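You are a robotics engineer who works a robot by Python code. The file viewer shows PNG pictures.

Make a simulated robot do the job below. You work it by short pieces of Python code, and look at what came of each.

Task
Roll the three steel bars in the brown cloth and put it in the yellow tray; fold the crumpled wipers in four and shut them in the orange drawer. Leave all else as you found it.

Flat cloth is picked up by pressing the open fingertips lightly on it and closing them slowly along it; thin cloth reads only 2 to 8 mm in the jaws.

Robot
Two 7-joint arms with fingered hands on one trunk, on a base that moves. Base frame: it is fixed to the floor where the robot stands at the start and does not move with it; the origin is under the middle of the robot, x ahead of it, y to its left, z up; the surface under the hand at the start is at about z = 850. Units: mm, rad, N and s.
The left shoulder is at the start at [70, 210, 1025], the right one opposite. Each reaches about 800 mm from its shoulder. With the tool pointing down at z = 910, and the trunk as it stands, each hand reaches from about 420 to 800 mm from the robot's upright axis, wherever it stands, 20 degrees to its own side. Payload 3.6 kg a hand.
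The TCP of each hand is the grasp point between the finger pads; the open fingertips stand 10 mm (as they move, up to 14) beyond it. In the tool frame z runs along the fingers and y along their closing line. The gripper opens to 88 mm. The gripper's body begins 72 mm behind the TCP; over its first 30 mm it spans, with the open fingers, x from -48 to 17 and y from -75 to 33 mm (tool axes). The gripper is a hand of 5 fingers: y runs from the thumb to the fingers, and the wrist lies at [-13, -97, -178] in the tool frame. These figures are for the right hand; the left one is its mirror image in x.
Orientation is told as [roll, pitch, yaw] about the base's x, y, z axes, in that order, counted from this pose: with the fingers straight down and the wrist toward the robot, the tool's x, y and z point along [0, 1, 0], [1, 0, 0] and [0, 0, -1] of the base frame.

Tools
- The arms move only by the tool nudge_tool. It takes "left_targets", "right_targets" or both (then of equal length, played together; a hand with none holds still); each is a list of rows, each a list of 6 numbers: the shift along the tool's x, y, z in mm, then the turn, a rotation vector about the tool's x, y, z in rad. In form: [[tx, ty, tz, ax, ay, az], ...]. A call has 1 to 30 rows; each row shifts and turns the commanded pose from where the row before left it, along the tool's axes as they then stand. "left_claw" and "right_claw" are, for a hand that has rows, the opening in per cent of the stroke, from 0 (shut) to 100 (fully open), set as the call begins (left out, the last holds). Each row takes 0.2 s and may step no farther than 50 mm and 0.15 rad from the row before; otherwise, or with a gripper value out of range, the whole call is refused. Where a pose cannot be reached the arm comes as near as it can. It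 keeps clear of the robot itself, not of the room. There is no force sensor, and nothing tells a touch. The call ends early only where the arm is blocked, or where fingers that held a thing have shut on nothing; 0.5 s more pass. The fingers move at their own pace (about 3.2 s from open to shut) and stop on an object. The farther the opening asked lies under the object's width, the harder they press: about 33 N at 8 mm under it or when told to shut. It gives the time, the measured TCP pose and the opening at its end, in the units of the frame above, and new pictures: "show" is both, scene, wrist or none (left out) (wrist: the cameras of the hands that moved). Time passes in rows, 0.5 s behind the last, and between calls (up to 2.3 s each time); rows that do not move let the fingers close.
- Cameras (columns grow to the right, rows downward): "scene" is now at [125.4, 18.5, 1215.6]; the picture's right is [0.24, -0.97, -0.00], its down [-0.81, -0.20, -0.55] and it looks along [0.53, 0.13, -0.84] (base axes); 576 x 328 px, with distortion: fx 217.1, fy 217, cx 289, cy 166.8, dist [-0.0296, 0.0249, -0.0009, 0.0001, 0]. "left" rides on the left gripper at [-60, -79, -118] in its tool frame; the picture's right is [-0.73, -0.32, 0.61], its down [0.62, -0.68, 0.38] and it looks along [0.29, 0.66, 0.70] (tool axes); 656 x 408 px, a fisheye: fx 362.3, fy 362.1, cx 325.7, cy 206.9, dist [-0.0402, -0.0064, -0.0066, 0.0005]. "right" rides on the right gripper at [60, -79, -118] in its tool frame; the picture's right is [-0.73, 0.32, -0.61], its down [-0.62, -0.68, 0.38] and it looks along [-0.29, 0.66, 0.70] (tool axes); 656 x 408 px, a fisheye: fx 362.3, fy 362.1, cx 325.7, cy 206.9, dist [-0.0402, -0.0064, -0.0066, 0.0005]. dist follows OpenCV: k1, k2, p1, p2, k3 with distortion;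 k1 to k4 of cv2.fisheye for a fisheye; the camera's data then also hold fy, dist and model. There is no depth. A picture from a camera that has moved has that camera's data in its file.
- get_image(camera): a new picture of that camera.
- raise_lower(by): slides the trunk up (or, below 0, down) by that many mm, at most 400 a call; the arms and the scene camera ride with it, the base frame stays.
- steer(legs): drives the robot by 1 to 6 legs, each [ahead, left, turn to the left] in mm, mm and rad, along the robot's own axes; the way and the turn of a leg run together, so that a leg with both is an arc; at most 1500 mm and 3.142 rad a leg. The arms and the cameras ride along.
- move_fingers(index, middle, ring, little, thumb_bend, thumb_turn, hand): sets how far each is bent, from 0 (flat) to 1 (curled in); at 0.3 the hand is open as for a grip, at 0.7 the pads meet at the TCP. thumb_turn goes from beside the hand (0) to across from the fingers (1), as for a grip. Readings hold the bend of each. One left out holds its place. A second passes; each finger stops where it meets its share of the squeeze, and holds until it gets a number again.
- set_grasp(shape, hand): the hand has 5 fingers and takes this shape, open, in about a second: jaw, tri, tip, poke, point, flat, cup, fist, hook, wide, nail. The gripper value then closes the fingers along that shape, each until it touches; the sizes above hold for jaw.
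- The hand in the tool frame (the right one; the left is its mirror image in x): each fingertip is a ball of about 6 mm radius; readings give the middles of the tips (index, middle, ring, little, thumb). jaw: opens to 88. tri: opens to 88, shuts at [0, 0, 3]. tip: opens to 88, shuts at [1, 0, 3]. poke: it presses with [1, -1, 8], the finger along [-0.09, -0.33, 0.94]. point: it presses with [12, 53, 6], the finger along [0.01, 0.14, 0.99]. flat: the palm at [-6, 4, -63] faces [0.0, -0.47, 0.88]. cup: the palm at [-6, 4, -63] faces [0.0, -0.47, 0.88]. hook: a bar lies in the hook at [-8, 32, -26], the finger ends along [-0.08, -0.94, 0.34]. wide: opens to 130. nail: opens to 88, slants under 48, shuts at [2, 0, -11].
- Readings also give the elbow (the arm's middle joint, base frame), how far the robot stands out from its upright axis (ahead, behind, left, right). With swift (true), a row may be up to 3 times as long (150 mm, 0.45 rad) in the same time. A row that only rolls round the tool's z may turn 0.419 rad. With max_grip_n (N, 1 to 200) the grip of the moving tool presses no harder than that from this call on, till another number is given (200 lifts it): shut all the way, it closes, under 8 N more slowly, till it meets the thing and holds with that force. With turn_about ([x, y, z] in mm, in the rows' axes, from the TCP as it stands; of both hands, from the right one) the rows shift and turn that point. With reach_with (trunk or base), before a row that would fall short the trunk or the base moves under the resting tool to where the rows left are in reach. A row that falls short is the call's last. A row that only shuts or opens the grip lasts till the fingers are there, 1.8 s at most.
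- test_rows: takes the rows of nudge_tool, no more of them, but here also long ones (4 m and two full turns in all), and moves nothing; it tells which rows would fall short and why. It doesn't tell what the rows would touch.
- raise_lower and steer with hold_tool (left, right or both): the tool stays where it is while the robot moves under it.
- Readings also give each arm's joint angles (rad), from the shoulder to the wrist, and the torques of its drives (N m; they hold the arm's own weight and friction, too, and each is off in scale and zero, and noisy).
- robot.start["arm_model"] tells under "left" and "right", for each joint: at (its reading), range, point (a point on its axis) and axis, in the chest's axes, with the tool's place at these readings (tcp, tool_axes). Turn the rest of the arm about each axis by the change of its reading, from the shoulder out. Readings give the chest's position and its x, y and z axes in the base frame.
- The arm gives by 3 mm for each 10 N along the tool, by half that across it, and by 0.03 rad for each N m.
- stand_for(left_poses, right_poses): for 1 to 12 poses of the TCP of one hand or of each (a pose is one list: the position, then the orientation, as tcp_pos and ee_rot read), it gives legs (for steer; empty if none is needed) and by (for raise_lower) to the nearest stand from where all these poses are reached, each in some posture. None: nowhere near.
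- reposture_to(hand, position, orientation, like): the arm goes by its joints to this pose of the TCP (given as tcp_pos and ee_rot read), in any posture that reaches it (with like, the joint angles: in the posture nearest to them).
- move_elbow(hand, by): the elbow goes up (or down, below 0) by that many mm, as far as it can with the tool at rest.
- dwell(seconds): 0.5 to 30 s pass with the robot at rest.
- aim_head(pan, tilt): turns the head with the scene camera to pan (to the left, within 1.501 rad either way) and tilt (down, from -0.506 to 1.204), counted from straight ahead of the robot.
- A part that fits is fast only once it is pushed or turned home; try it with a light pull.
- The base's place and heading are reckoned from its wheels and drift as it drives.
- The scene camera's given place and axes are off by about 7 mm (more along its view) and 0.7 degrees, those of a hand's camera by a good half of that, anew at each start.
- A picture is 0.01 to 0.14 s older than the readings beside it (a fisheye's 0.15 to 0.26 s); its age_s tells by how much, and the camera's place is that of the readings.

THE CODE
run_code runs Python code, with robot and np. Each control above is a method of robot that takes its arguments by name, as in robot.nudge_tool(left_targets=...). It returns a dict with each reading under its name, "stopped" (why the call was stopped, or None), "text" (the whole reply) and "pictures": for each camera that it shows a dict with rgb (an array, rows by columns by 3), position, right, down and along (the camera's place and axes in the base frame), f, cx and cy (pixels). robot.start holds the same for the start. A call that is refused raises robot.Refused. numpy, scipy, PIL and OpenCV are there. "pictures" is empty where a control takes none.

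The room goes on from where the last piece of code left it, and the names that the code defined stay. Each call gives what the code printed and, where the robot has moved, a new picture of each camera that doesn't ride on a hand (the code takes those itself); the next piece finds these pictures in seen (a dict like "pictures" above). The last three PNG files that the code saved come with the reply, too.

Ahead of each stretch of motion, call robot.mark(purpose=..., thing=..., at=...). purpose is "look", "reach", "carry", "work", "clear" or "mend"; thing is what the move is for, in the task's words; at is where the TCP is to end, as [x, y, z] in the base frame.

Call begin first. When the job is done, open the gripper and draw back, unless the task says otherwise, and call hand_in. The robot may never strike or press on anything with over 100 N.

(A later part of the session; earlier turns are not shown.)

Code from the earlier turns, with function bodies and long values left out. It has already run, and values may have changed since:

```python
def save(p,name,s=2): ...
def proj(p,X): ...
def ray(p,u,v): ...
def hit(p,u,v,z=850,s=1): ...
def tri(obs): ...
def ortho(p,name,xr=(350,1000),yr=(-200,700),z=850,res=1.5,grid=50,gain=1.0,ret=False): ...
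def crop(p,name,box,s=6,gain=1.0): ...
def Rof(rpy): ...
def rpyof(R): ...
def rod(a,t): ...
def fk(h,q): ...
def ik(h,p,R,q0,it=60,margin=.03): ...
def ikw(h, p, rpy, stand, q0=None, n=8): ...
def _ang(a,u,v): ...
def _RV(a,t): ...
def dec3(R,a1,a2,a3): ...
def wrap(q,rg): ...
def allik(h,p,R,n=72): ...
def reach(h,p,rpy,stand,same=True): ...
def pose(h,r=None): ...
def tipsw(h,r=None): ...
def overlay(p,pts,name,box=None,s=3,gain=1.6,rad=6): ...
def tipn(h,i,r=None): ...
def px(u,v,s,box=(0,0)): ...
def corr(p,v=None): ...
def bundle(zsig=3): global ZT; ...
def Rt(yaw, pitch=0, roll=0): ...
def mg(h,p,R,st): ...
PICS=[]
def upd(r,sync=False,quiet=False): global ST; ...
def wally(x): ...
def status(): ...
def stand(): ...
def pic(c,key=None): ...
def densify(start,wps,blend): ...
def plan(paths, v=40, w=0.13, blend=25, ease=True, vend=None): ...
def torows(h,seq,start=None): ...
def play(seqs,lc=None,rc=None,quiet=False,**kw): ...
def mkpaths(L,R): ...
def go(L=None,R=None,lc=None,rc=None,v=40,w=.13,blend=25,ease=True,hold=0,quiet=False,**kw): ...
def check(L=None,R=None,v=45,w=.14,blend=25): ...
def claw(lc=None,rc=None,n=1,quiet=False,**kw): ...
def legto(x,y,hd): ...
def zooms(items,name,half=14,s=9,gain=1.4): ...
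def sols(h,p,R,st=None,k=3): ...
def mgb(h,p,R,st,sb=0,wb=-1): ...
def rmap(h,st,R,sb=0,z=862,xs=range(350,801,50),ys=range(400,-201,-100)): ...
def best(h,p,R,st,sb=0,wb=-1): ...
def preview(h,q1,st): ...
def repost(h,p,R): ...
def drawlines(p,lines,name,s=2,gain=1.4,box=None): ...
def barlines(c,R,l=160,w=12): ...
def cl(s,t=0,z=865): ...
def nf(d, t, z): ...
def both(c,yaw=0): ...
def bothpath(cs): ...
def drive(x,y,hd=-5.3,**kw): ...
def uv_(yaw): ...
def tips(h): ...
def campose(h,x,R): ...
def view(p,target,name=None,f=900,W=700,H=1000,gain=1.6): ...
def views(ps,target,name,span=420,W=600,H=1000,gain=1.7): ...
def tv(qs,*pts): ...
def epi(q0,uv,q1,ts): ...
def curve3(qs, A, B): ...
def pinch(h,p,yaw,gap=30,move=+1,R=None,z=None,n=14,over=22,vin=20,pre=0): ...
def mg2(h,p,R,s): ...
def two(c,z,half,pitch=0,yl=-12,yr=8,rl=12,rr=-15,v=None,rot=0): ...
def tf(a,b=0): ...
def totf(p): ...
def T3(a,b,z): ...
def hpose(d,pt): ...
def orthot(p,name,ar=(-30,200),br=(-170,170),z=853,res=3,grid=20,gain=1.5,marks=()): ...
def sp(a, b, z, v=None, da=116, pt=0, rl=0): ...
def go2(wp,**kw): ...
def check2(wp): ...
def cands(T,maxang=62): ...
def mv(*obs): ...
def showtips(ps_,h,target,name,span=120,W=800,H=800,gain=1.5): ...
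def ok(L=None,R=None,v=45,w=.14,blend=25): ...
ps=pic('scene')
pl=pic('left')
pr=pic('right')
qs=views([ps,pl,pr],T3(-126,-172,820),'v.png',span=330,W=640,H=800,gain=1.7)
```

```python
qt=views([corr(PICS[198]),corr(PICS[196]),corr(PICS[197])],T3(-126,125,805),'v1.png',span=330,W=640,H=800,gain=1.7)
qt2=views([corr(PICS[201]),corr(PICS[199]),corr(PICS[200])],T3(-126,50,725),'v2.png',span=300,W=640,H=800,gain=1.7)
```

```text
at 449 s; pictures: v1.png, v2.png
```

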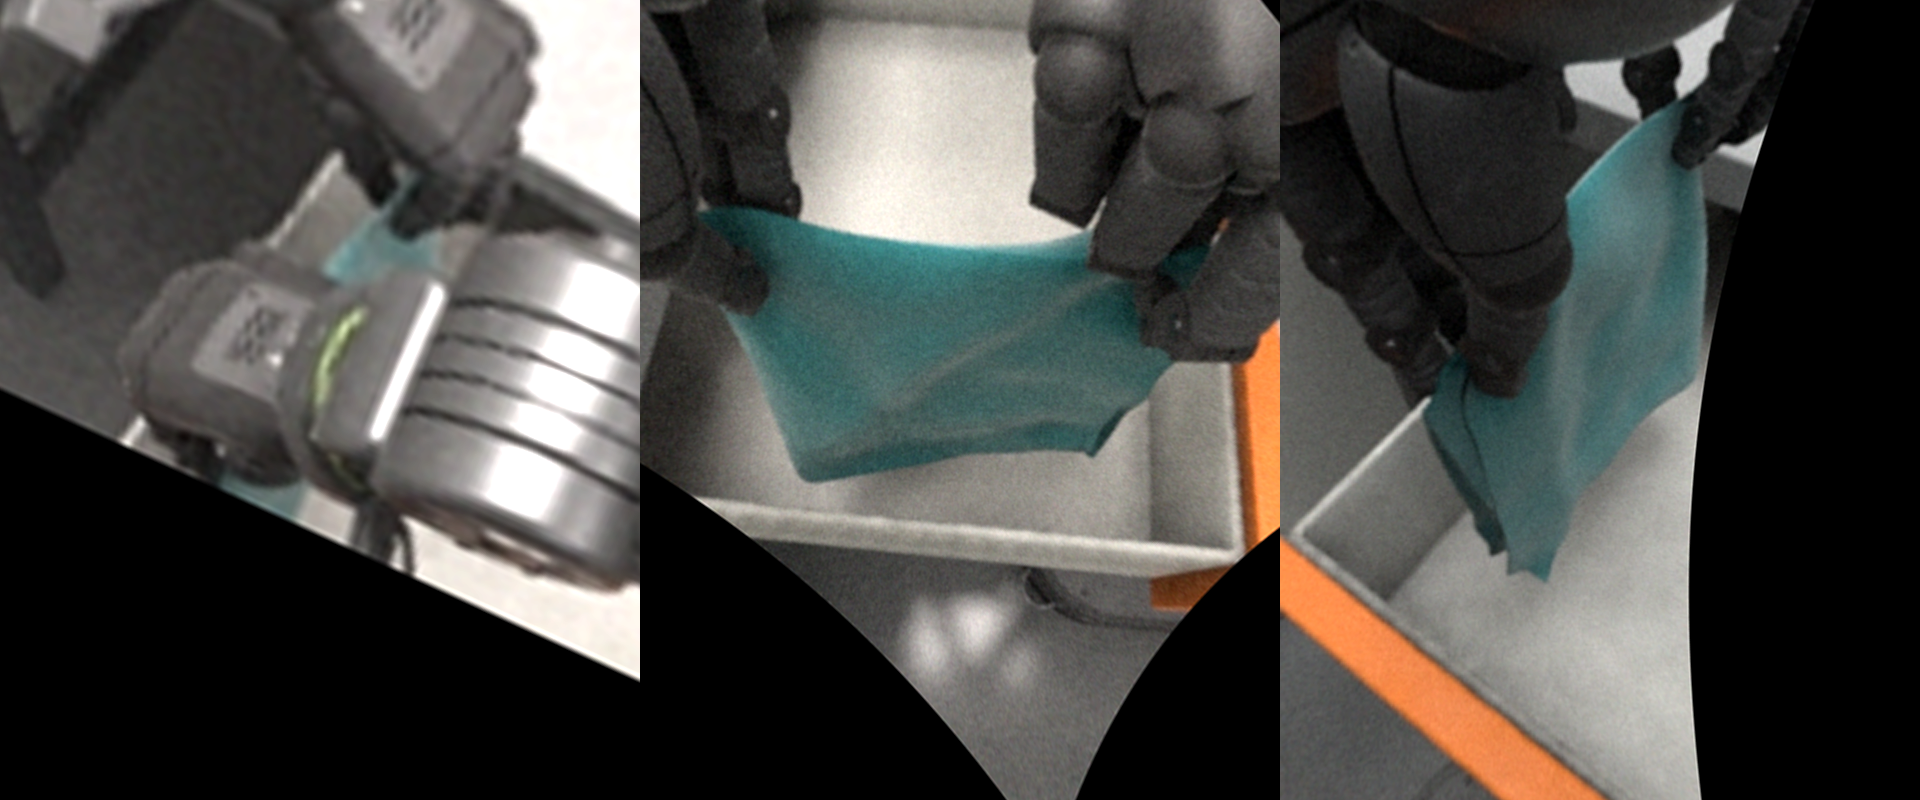

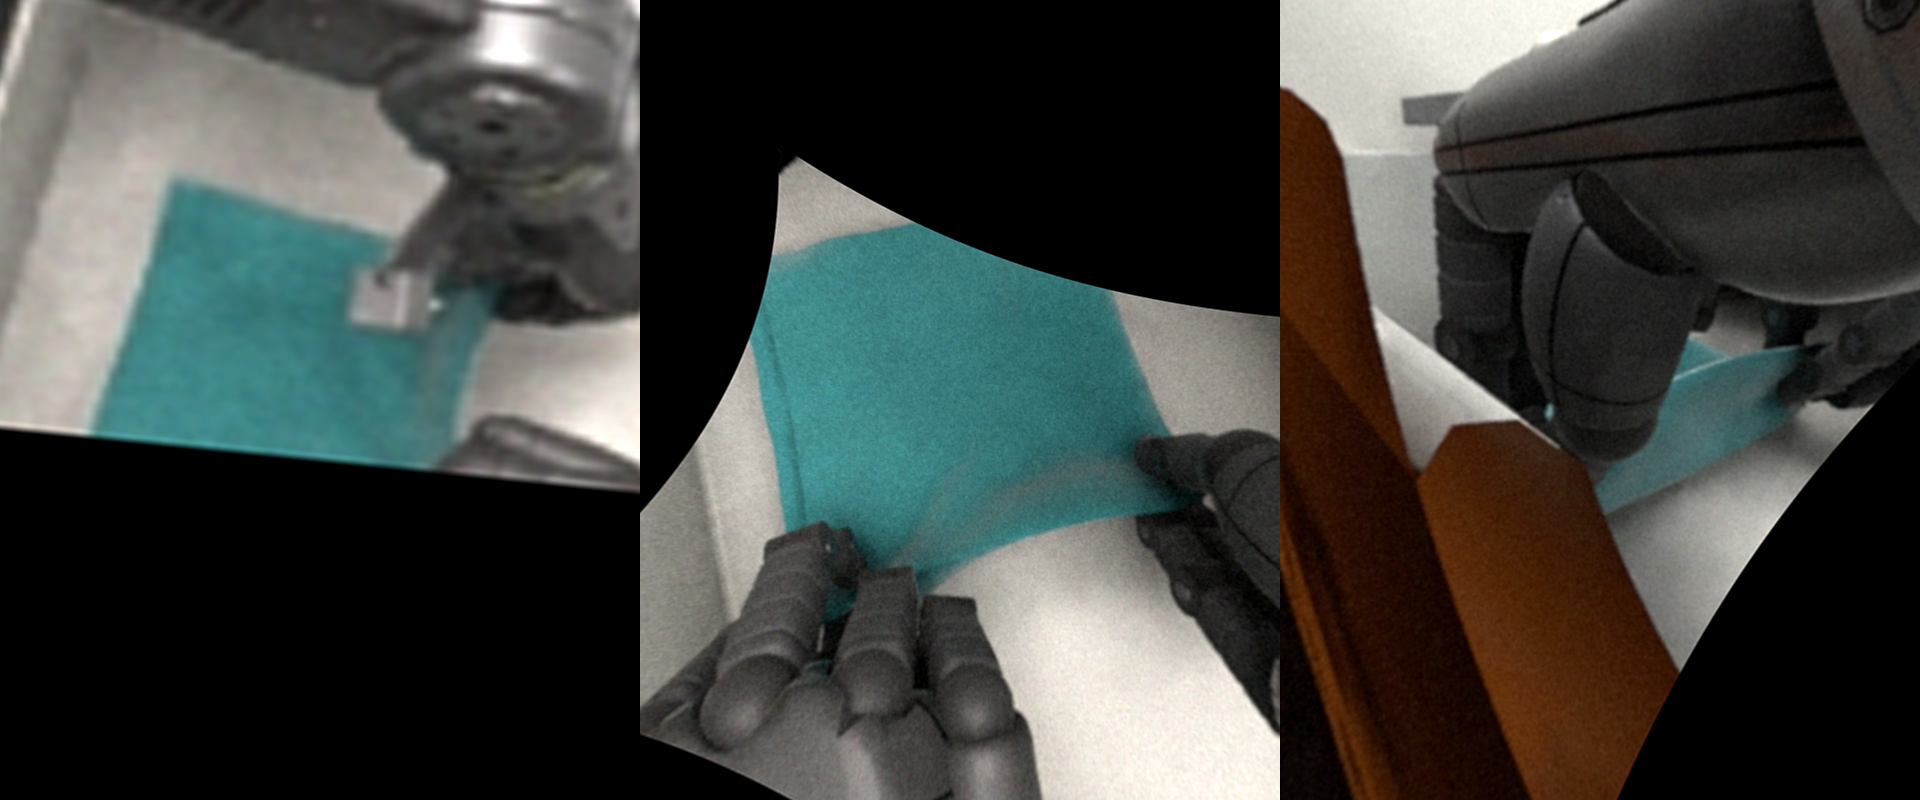

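```python
wp=[sp(-186,-190,868,da=121,pt=-10),sp(-186,-180,848,da=121.5,pt=-14),sp(-186,-118,828,da=122,pt=-14)]
ok(L=[w[0] for w in wp],R=[w[1] for w in wp])
robot.mark(purpose='carry',thing='white wiper',at=list(map(float,T3(-186,-118,828))))
go2(wp,v=22,blend=12,max_grip_n=7)
ps=pic('scene'); pl=pic('left'); pr=pic('right')
qs=views([ps,pl,pr],T3(-126,-140,765),'v.png',span=300,W=640,H=800,gain=1.7)
save(pr,'r.png',2)
print(tips('left'),tips('right'))
```

```text
L [379.8 -12.5 828.3] rpy [ -0.2 -14.  -95.4] err [-0.6 -0.9  0.3] 0.2 gap 0.0 elb [397.0, 349.0, 1165.0] q [ 1.32  0.22 -2.21  1.6   1.3  -0.02 -0.05]
R [259.   -0.9 828.9] rpy [ 0.  13.7 84.7] err [ 0.1 -0.6  0.9] 0.3 gap 0.0 elb [153.0, -319.0, 1074.0] q [ 0.51  0.9  -1.35  2.26  0.78 -1.09 -0.27]
base [16.0, 129.3, -0.09] chest z 1256.0 out [450.0, 270.0, 320.0, 500.0] t 451.6
[[-6.8, 2.6, 3.1], [7.4, 3.1, 3.6], [0.7, -9.5, 4.1]] [[7.2, 0.7, 2.3], [-6.3, 3.8, 3.1], [-0.7, -10.4, 2.1]]
at 452 s; pictures: scene, v.png, r.png
```

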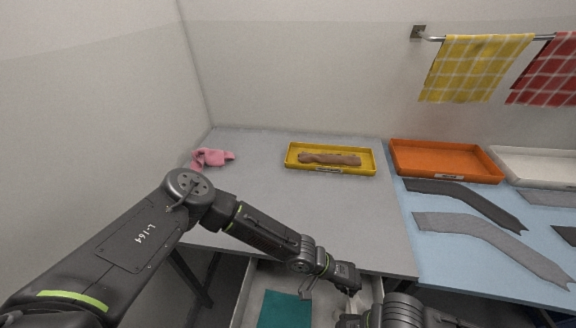

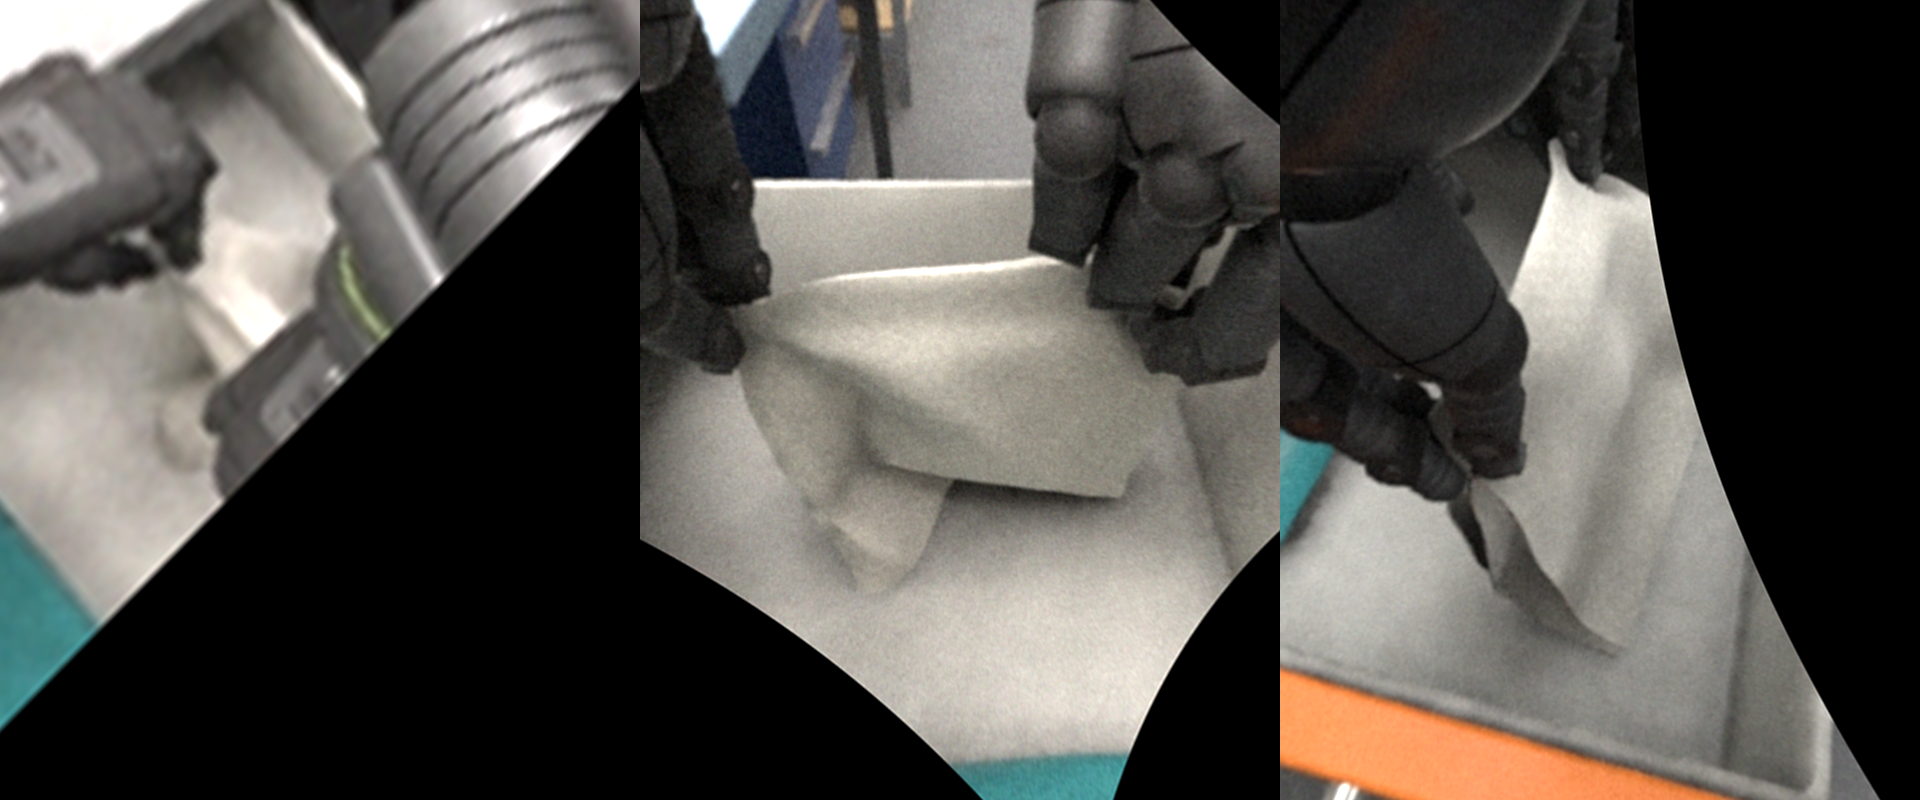

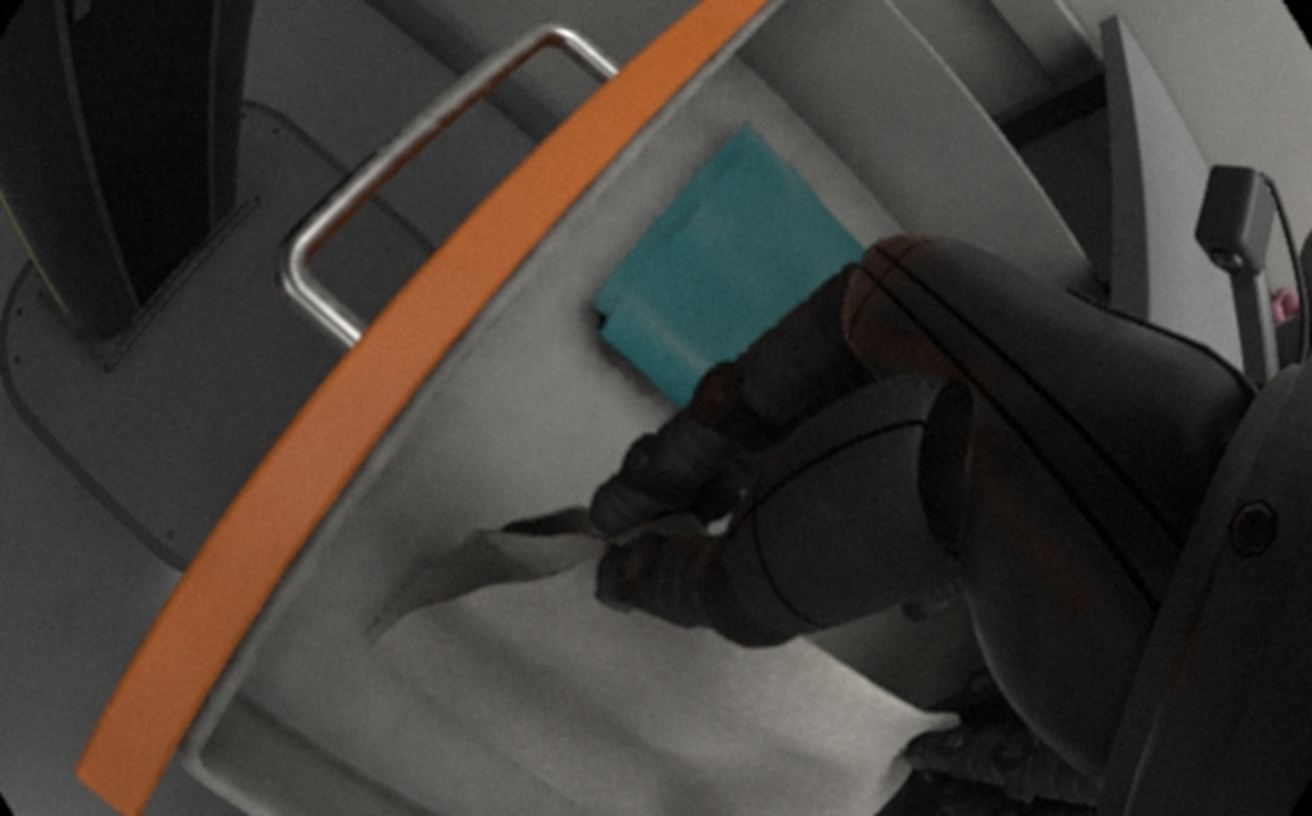

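```python
q=qs[1]
for nm,u,v,z in [('tip',872,592,719),('side l',820,520,722),('side r',948,485,722),('knee r',1122,496,735),('knee l',885,465,745)]:
    print(nm,totf(hit(q,u-640,v,z)))
print(tv(qs,(200,472),(872,592)), totf(tv(qs,(200,472),(872,592))[0]))
print('top leaf near corner',totf(hit(qs[2],1620-1280,655,722)))
Vv=views([pl],T3(-110,-130,745),'v.png',span=200,W=1200,H=1000,gain=1.9)
```

```text
tip [-93.  -83.9]
side l [ -69.5 -112. ]
side r [-121.  -128.3]
knee r [-189.3 -116.2]
knee l [ -97.2 -123.8]
(array([358.2,   5.2, 657. ]), [5.0, 5.0]) [ -87.6 -103.3]
top leaf near corner [-204.1 -166.8]
at 452 s; pictures: v.png
```

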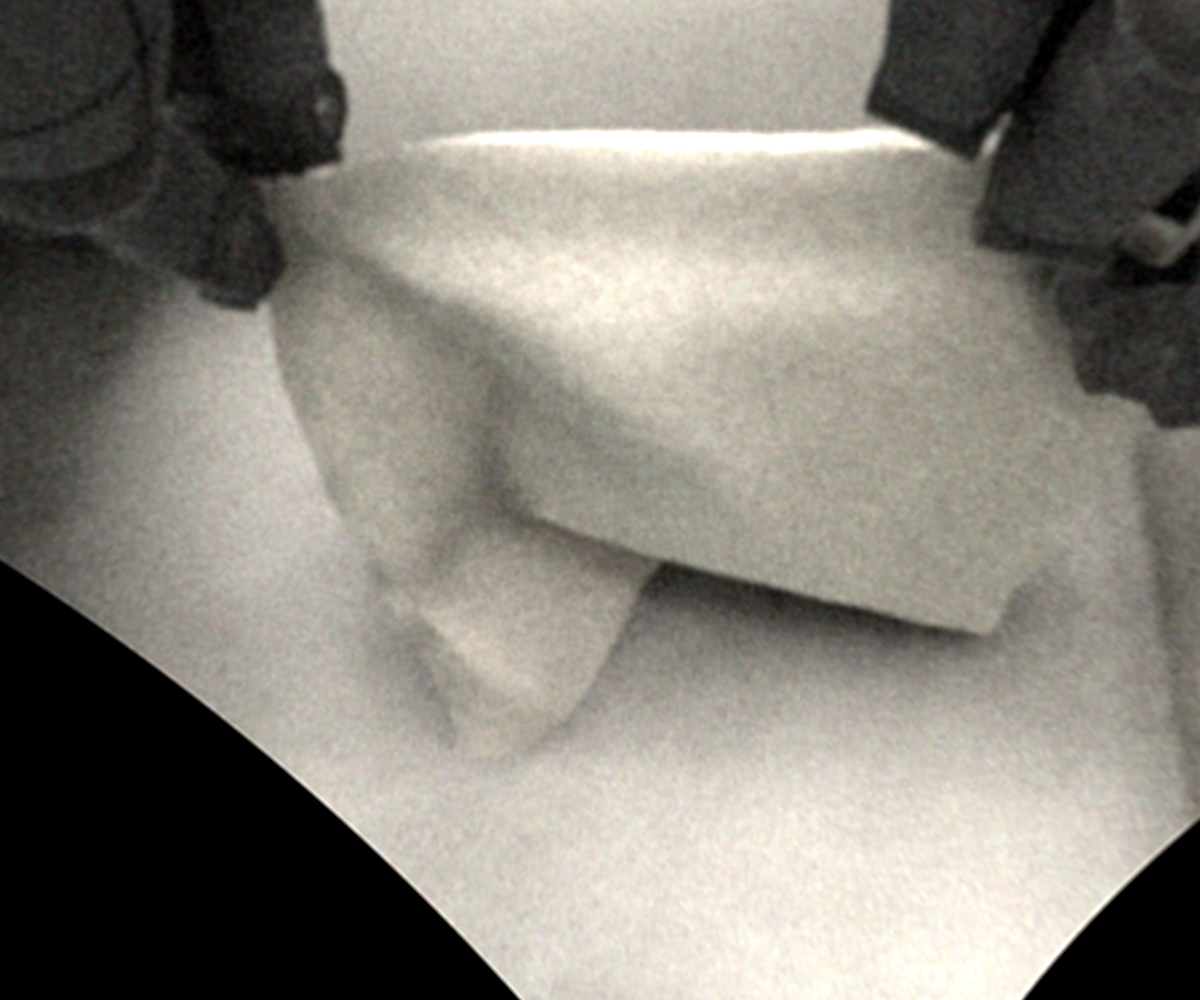

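```python
wp=[sp(-186,-60,835,da=122,pt=-12),sp(-186,25,837,da=122,pt=-7)]
ok(L=[w[0] for w in wp],R=[w[1] for w in wp])
robot.mark(purpose='carry',thing='white wiper',at=list(map(float,T3(-186,25,837))))
go2(wp,v=22,blend=12,max_grip_n=7)
ps=pic('scene'); pl=pic('left'); pr=pic('right')
qs=views([ps,pl,pr],T3(-126,-10,765),'v.png',span=300,W=640,H=800,gain=1.7)
save(pr,'r.png',2); save(pl,'l.png',2)
print(tips('left'),tips('right'))
```

```text
L [392.6 130.7 837.7] rpy [  0.1  -7.2 -95.2] err [-1.  -0.1  0.7] 0.3 gap 0.0 elb [399.0, 416.0, 1242.0] q [ 1.6   0.42 -2.55  1.84  1.22  0.13  0.03]
R [271.4 142.3 837.4] rpy [-0.1  6.9 84.8] err [-0.7  0.2  0.4] 0.2 gap 0.0 elb [198.0, -215.0, 1010.0] q [ 0.51  0.48 -1.37  2.11  0.66 -1.19 -0.13]
base [16.0, 129.3, -0.09] chest z 1256.0 out [450.0, 270.0, 390.0, 390.0] t 453.9
[[-6.8, 2.6, 3.1], [7.4, 3.1, 3.6], [0.7, -9.5, 4.1]] [[7.2, 0.7, 2.3], [-6.3, 3.8, 3.1], [-0.7, -10.4, 2.1]]
at 454 s; pictures: scene, v.png, r.png, l.png
```

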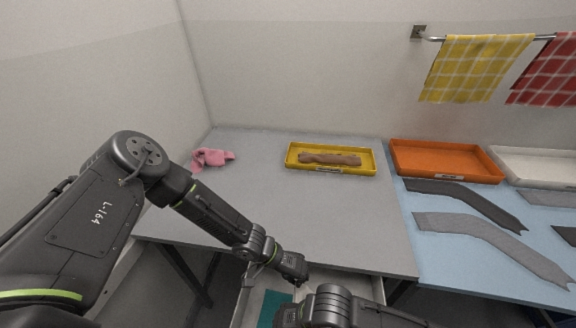

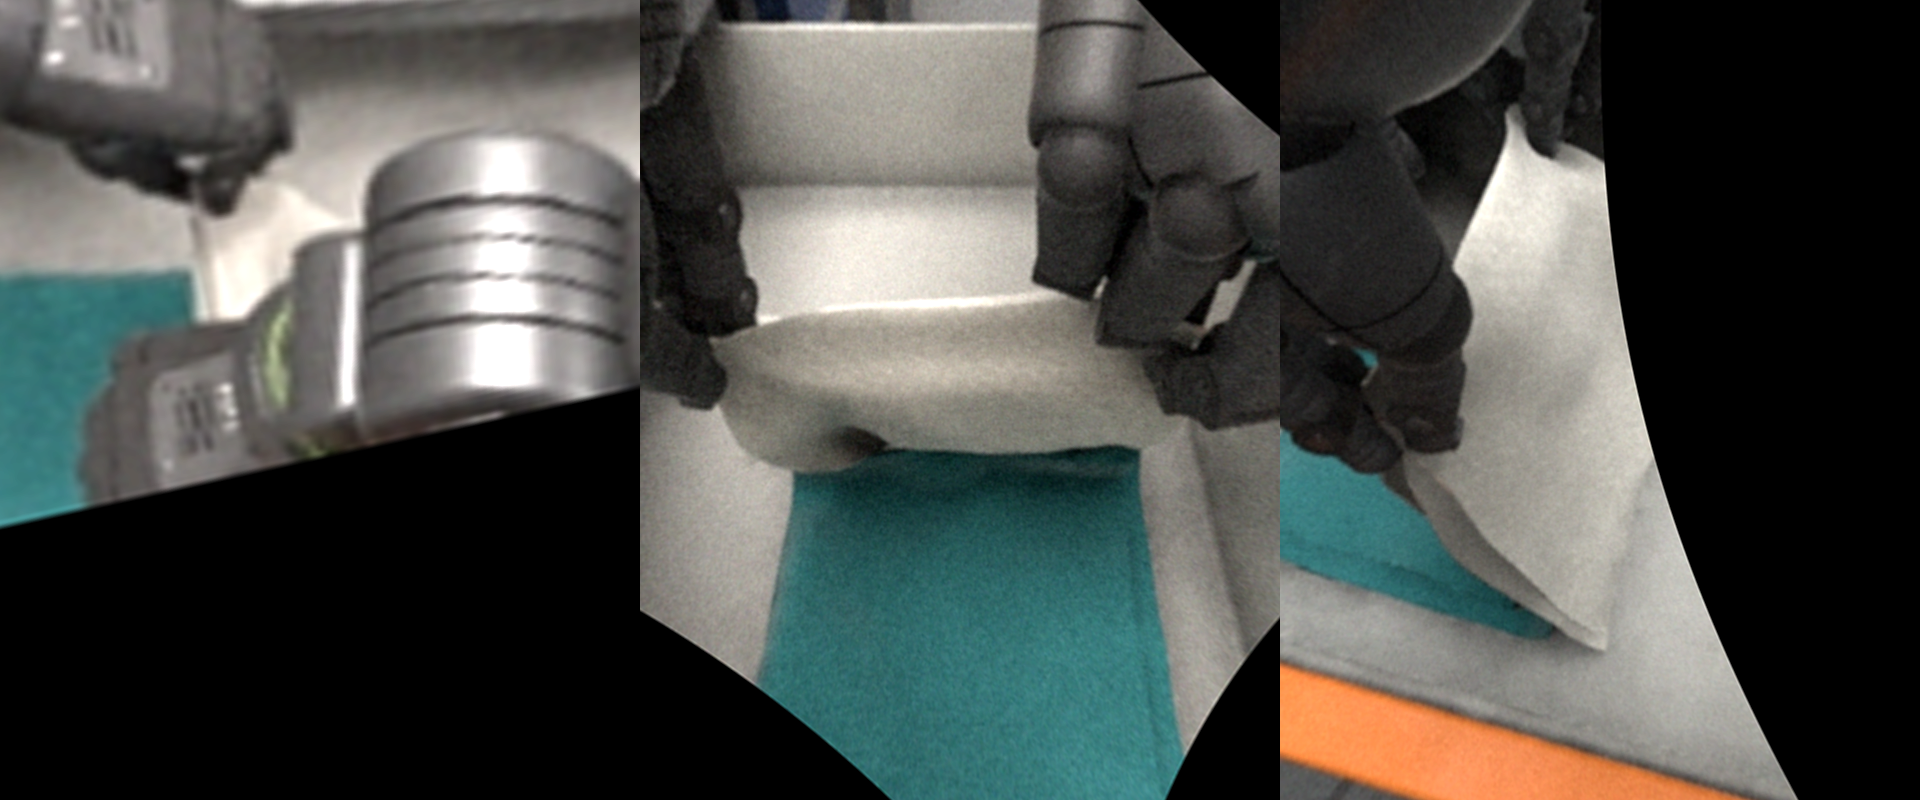

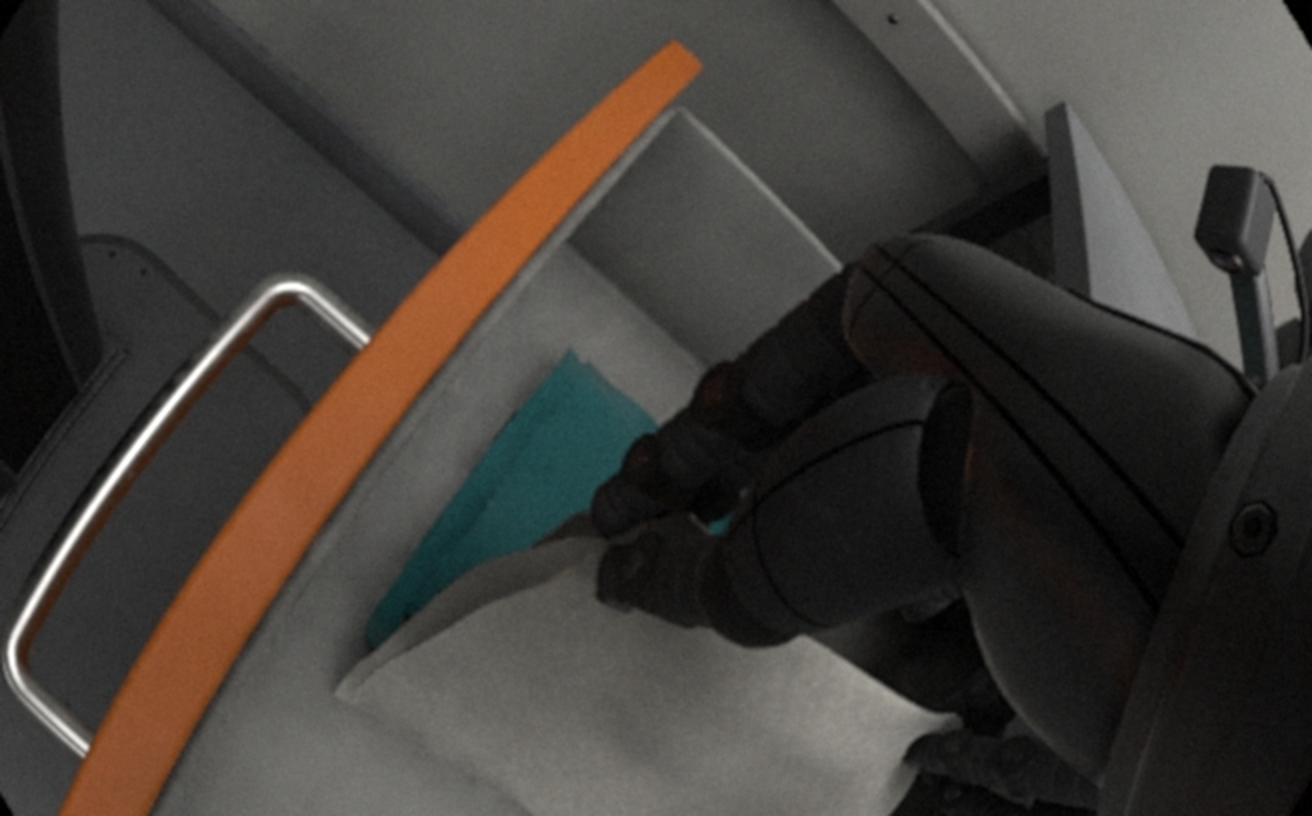

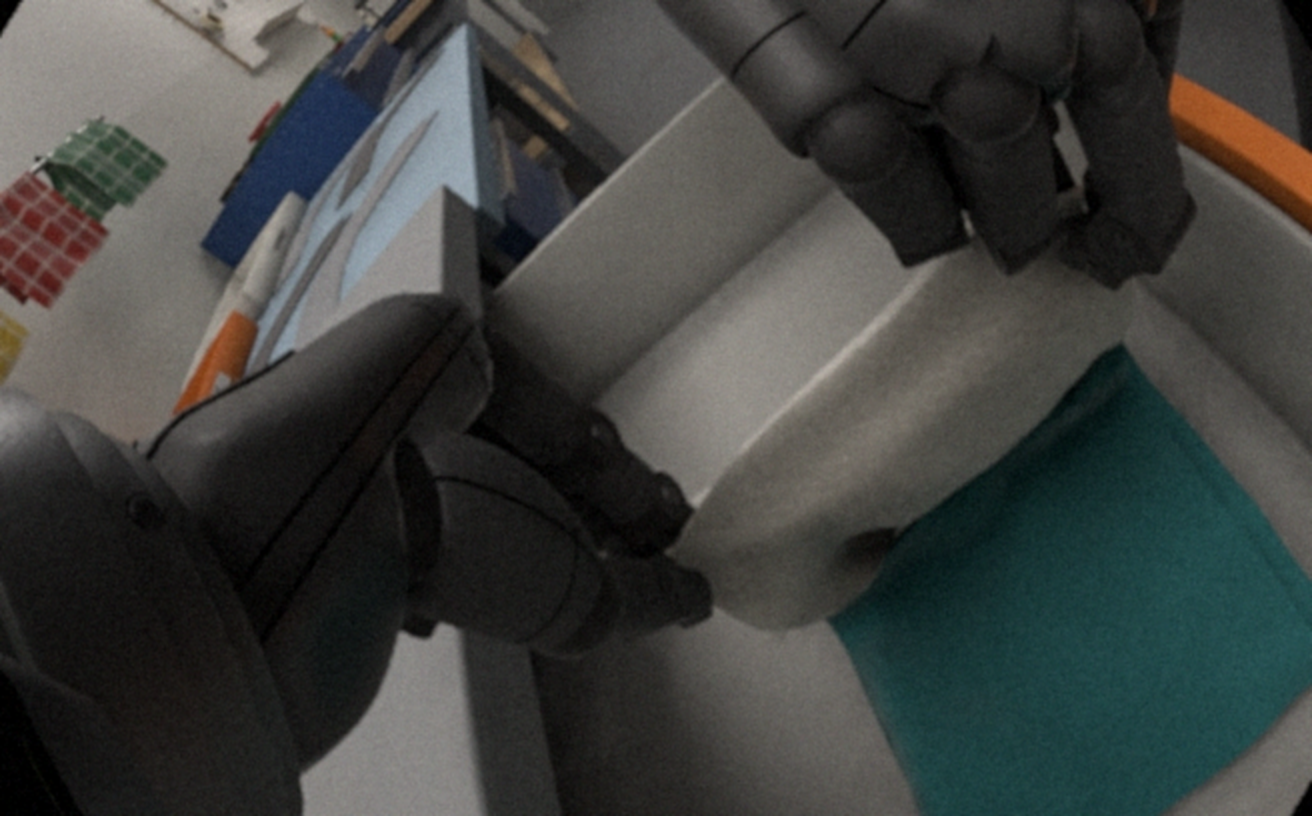

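```python
print('near corner',totf(hit(qs[2],1606-1280,650,720)), 'teal corner',totf(hit(qs[2],1540-1280,636,722)))
print('far corner scene',totf(hit(qs[0],282,183,722)))
Vv=views([pl,ps],T3(-90,-10,760),'v.png',span=160,W=900,H=900,gain=2.0)
```

```text
near corner [-203.2  -31.8] teal corner [-204.8   -7.2]
far corner scene [-22.4  -1.2]
at 454 s; pictures: v.png
```

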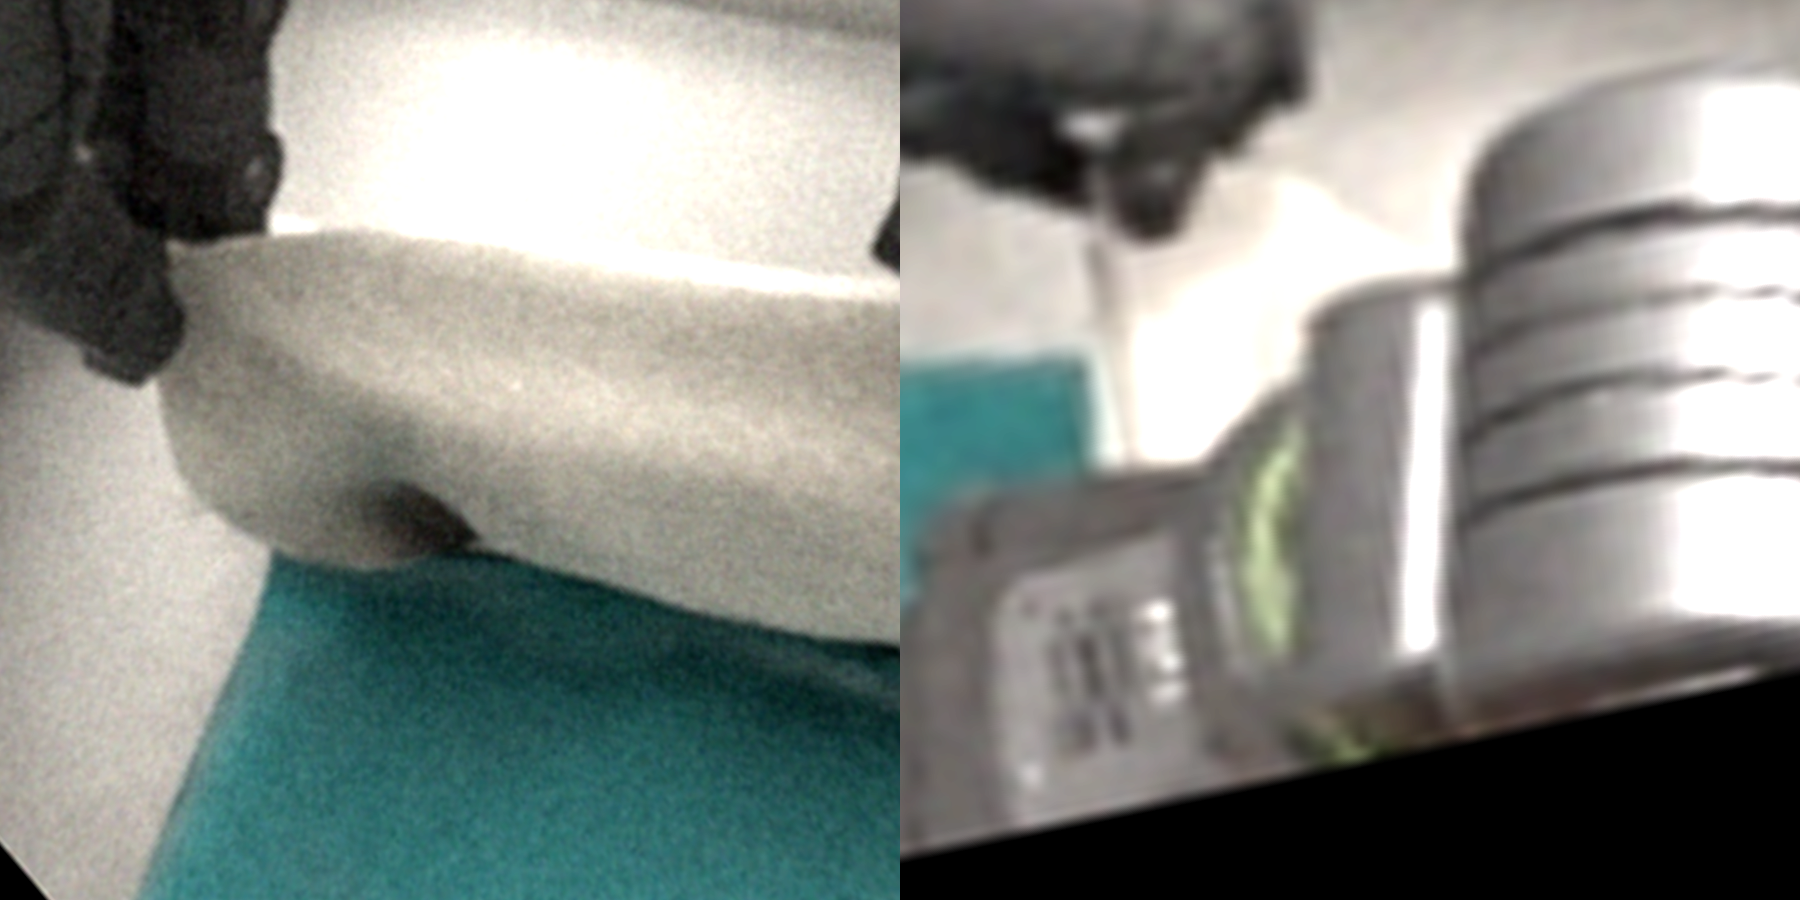

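```python
wp=[sp(-187,5,880,da=124,pt=-3),sp(-188,-70,892,da=127,pt=0)]
ok(L=[w[0] for w in wp],R=[w[1] for w in wp])
robot.mark(purpose='mend',thing='white wiper',at=list(map(float,T3(-188,-70,892))))
go2(wp,v=22,blend=12,max_grip_n=7)
ps=pic('scene'); pl=pic('left'); pr=pic('right')
qs=views([ps,pl,pr],T3(-126,-70,805),'v.png',span=300,W=640,H=800,gain=1.7)
save(pr,'r.png',2); save(pl,'l.png',2)
print(tips('left'),tips('right'))
```

```text
L [386.6  35.  892.7] rpy [ -0.2  -0.1 -95.1] err [-1.2 -0.9  0.7] 0.3 gap 0.0 elb [410.0, 361.0, 1253.0] q [ 1.63  0.26 -2.26  1.85  1.3  -0.27  0.16]
R [261.2  46.8 892.5] rpy [ 0.2  0.1 84.9] err [-0.1 -0.9  0.5] 0.3 gap 0.0 elb [156.0, -322.0, 1076.0] q [ 0.52  0.92 -1.25  2.4   0.92 -1.   -0.26]
base [16.0, 129.3, -0.09] chest z 1252.5 out [450.0, 270.0, 330.0, 510.0] t 455.8
[[-6.8, 2.6, 3.1], [7.4, 3.1, 3.6], [1.7, -9.4, 4.0]] [[7.2, 0.7, 2.3], [-5.3, 3.1, 4.6], [-2.1, -10.2, 3.3]]
at 456 s; pictures: scene, v.png, r.png, l.png
```

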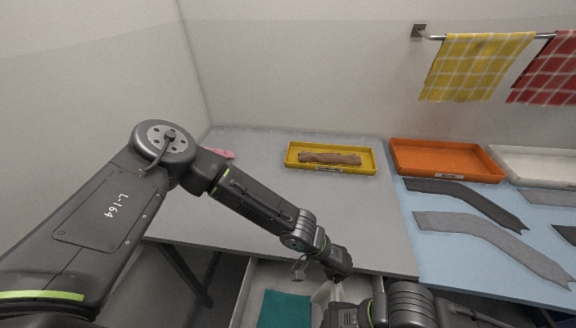

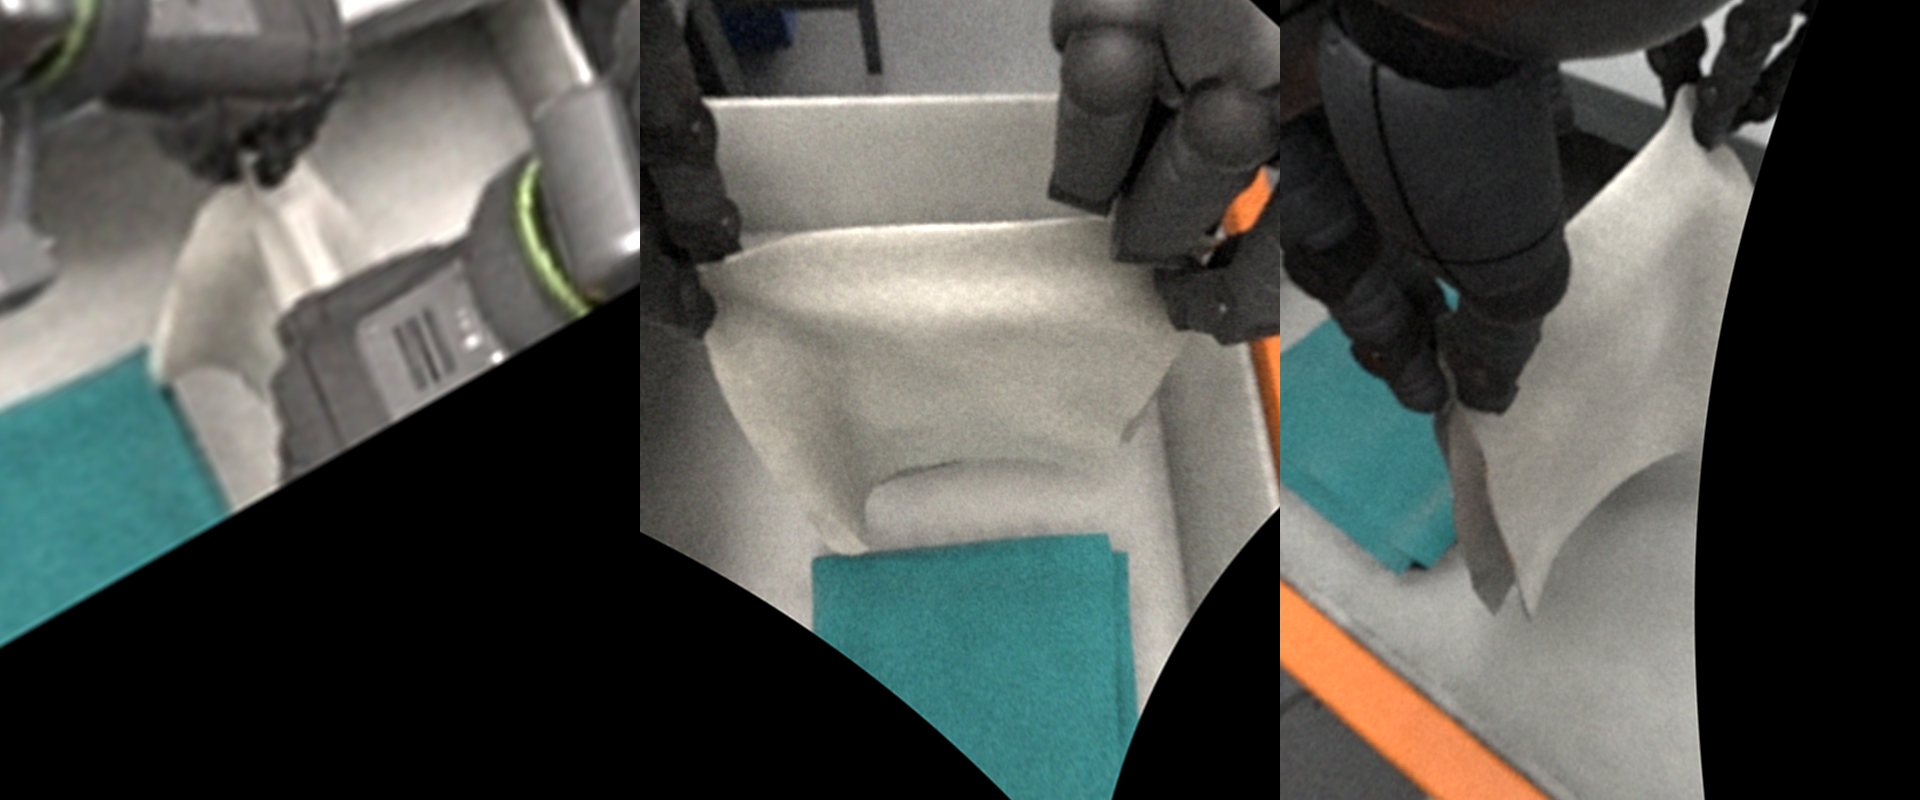

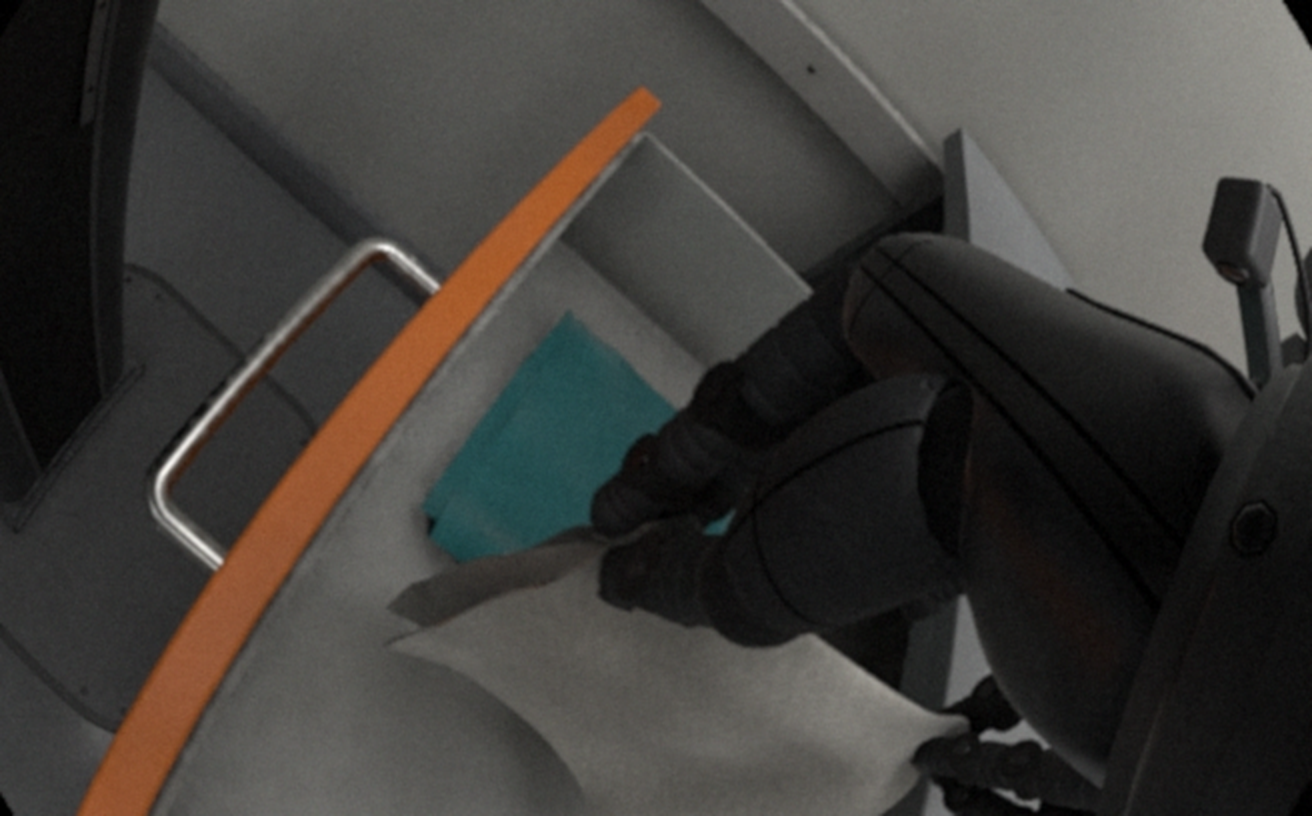

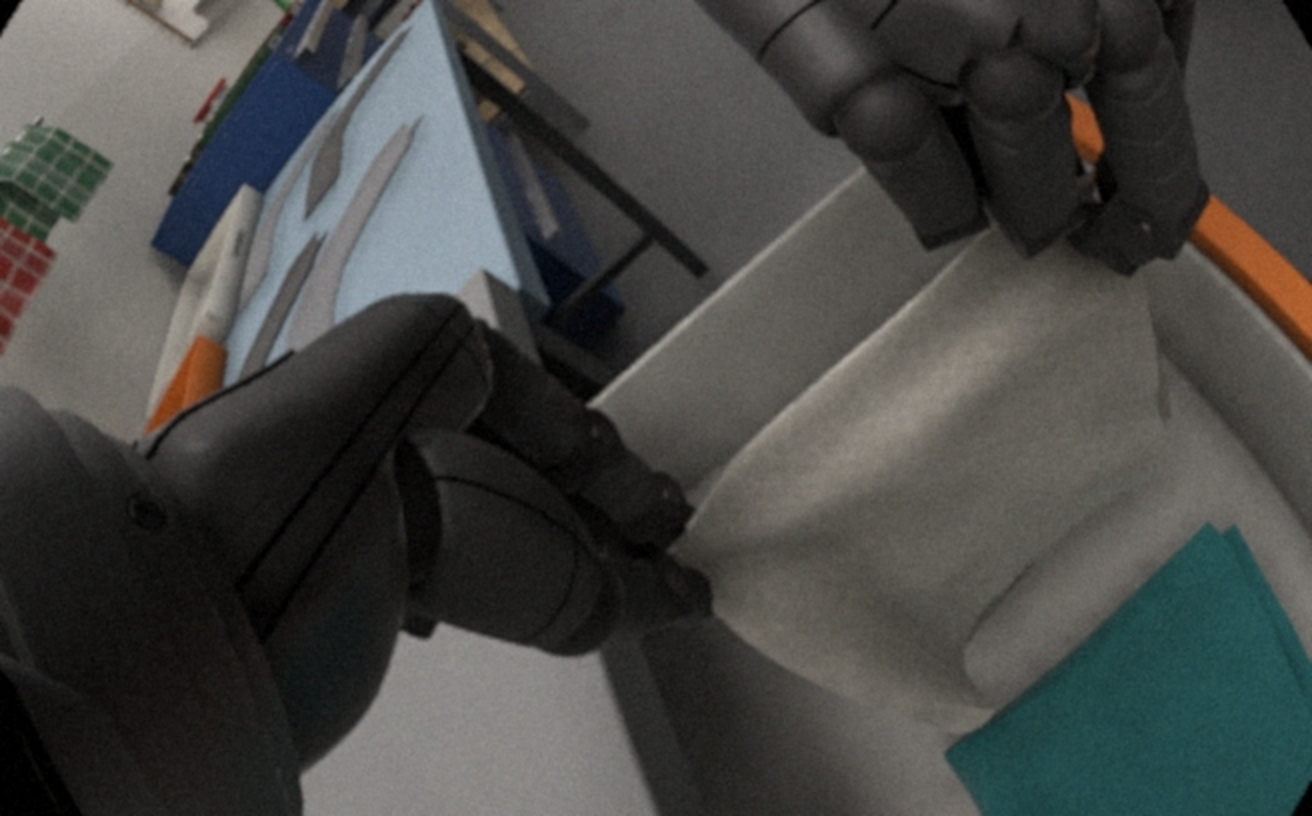

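```python
Vv=views([ps,pl],T3(-90,-60,800),'v.png',span=220,W=900,H=900,gain=1.6)
for nm,pts in [('left leaf far corner',[(162,385),(866,552)]),('left leaf near corner',[(1126,445),(1496,612)]),('valley',[(215,367),(880,485)])]:
    r=tv(qs,*pts); print(nm,r, totf(r[0]))
```

```text
left leaf far corner (array([365.3,  89.9, 772.9]), [0.7, 0.7]) [-88.4 -18.3]
left leaf near corner (array([248.3,  49.5, 748. ]), [2.1, 2.1]) [-201.2  -69.4]
valley (array([355.1,  70.2, 798.6]), [0.9, 0.9]) [-96.7 -38.9]
at 456 s; pictures: v.png
```

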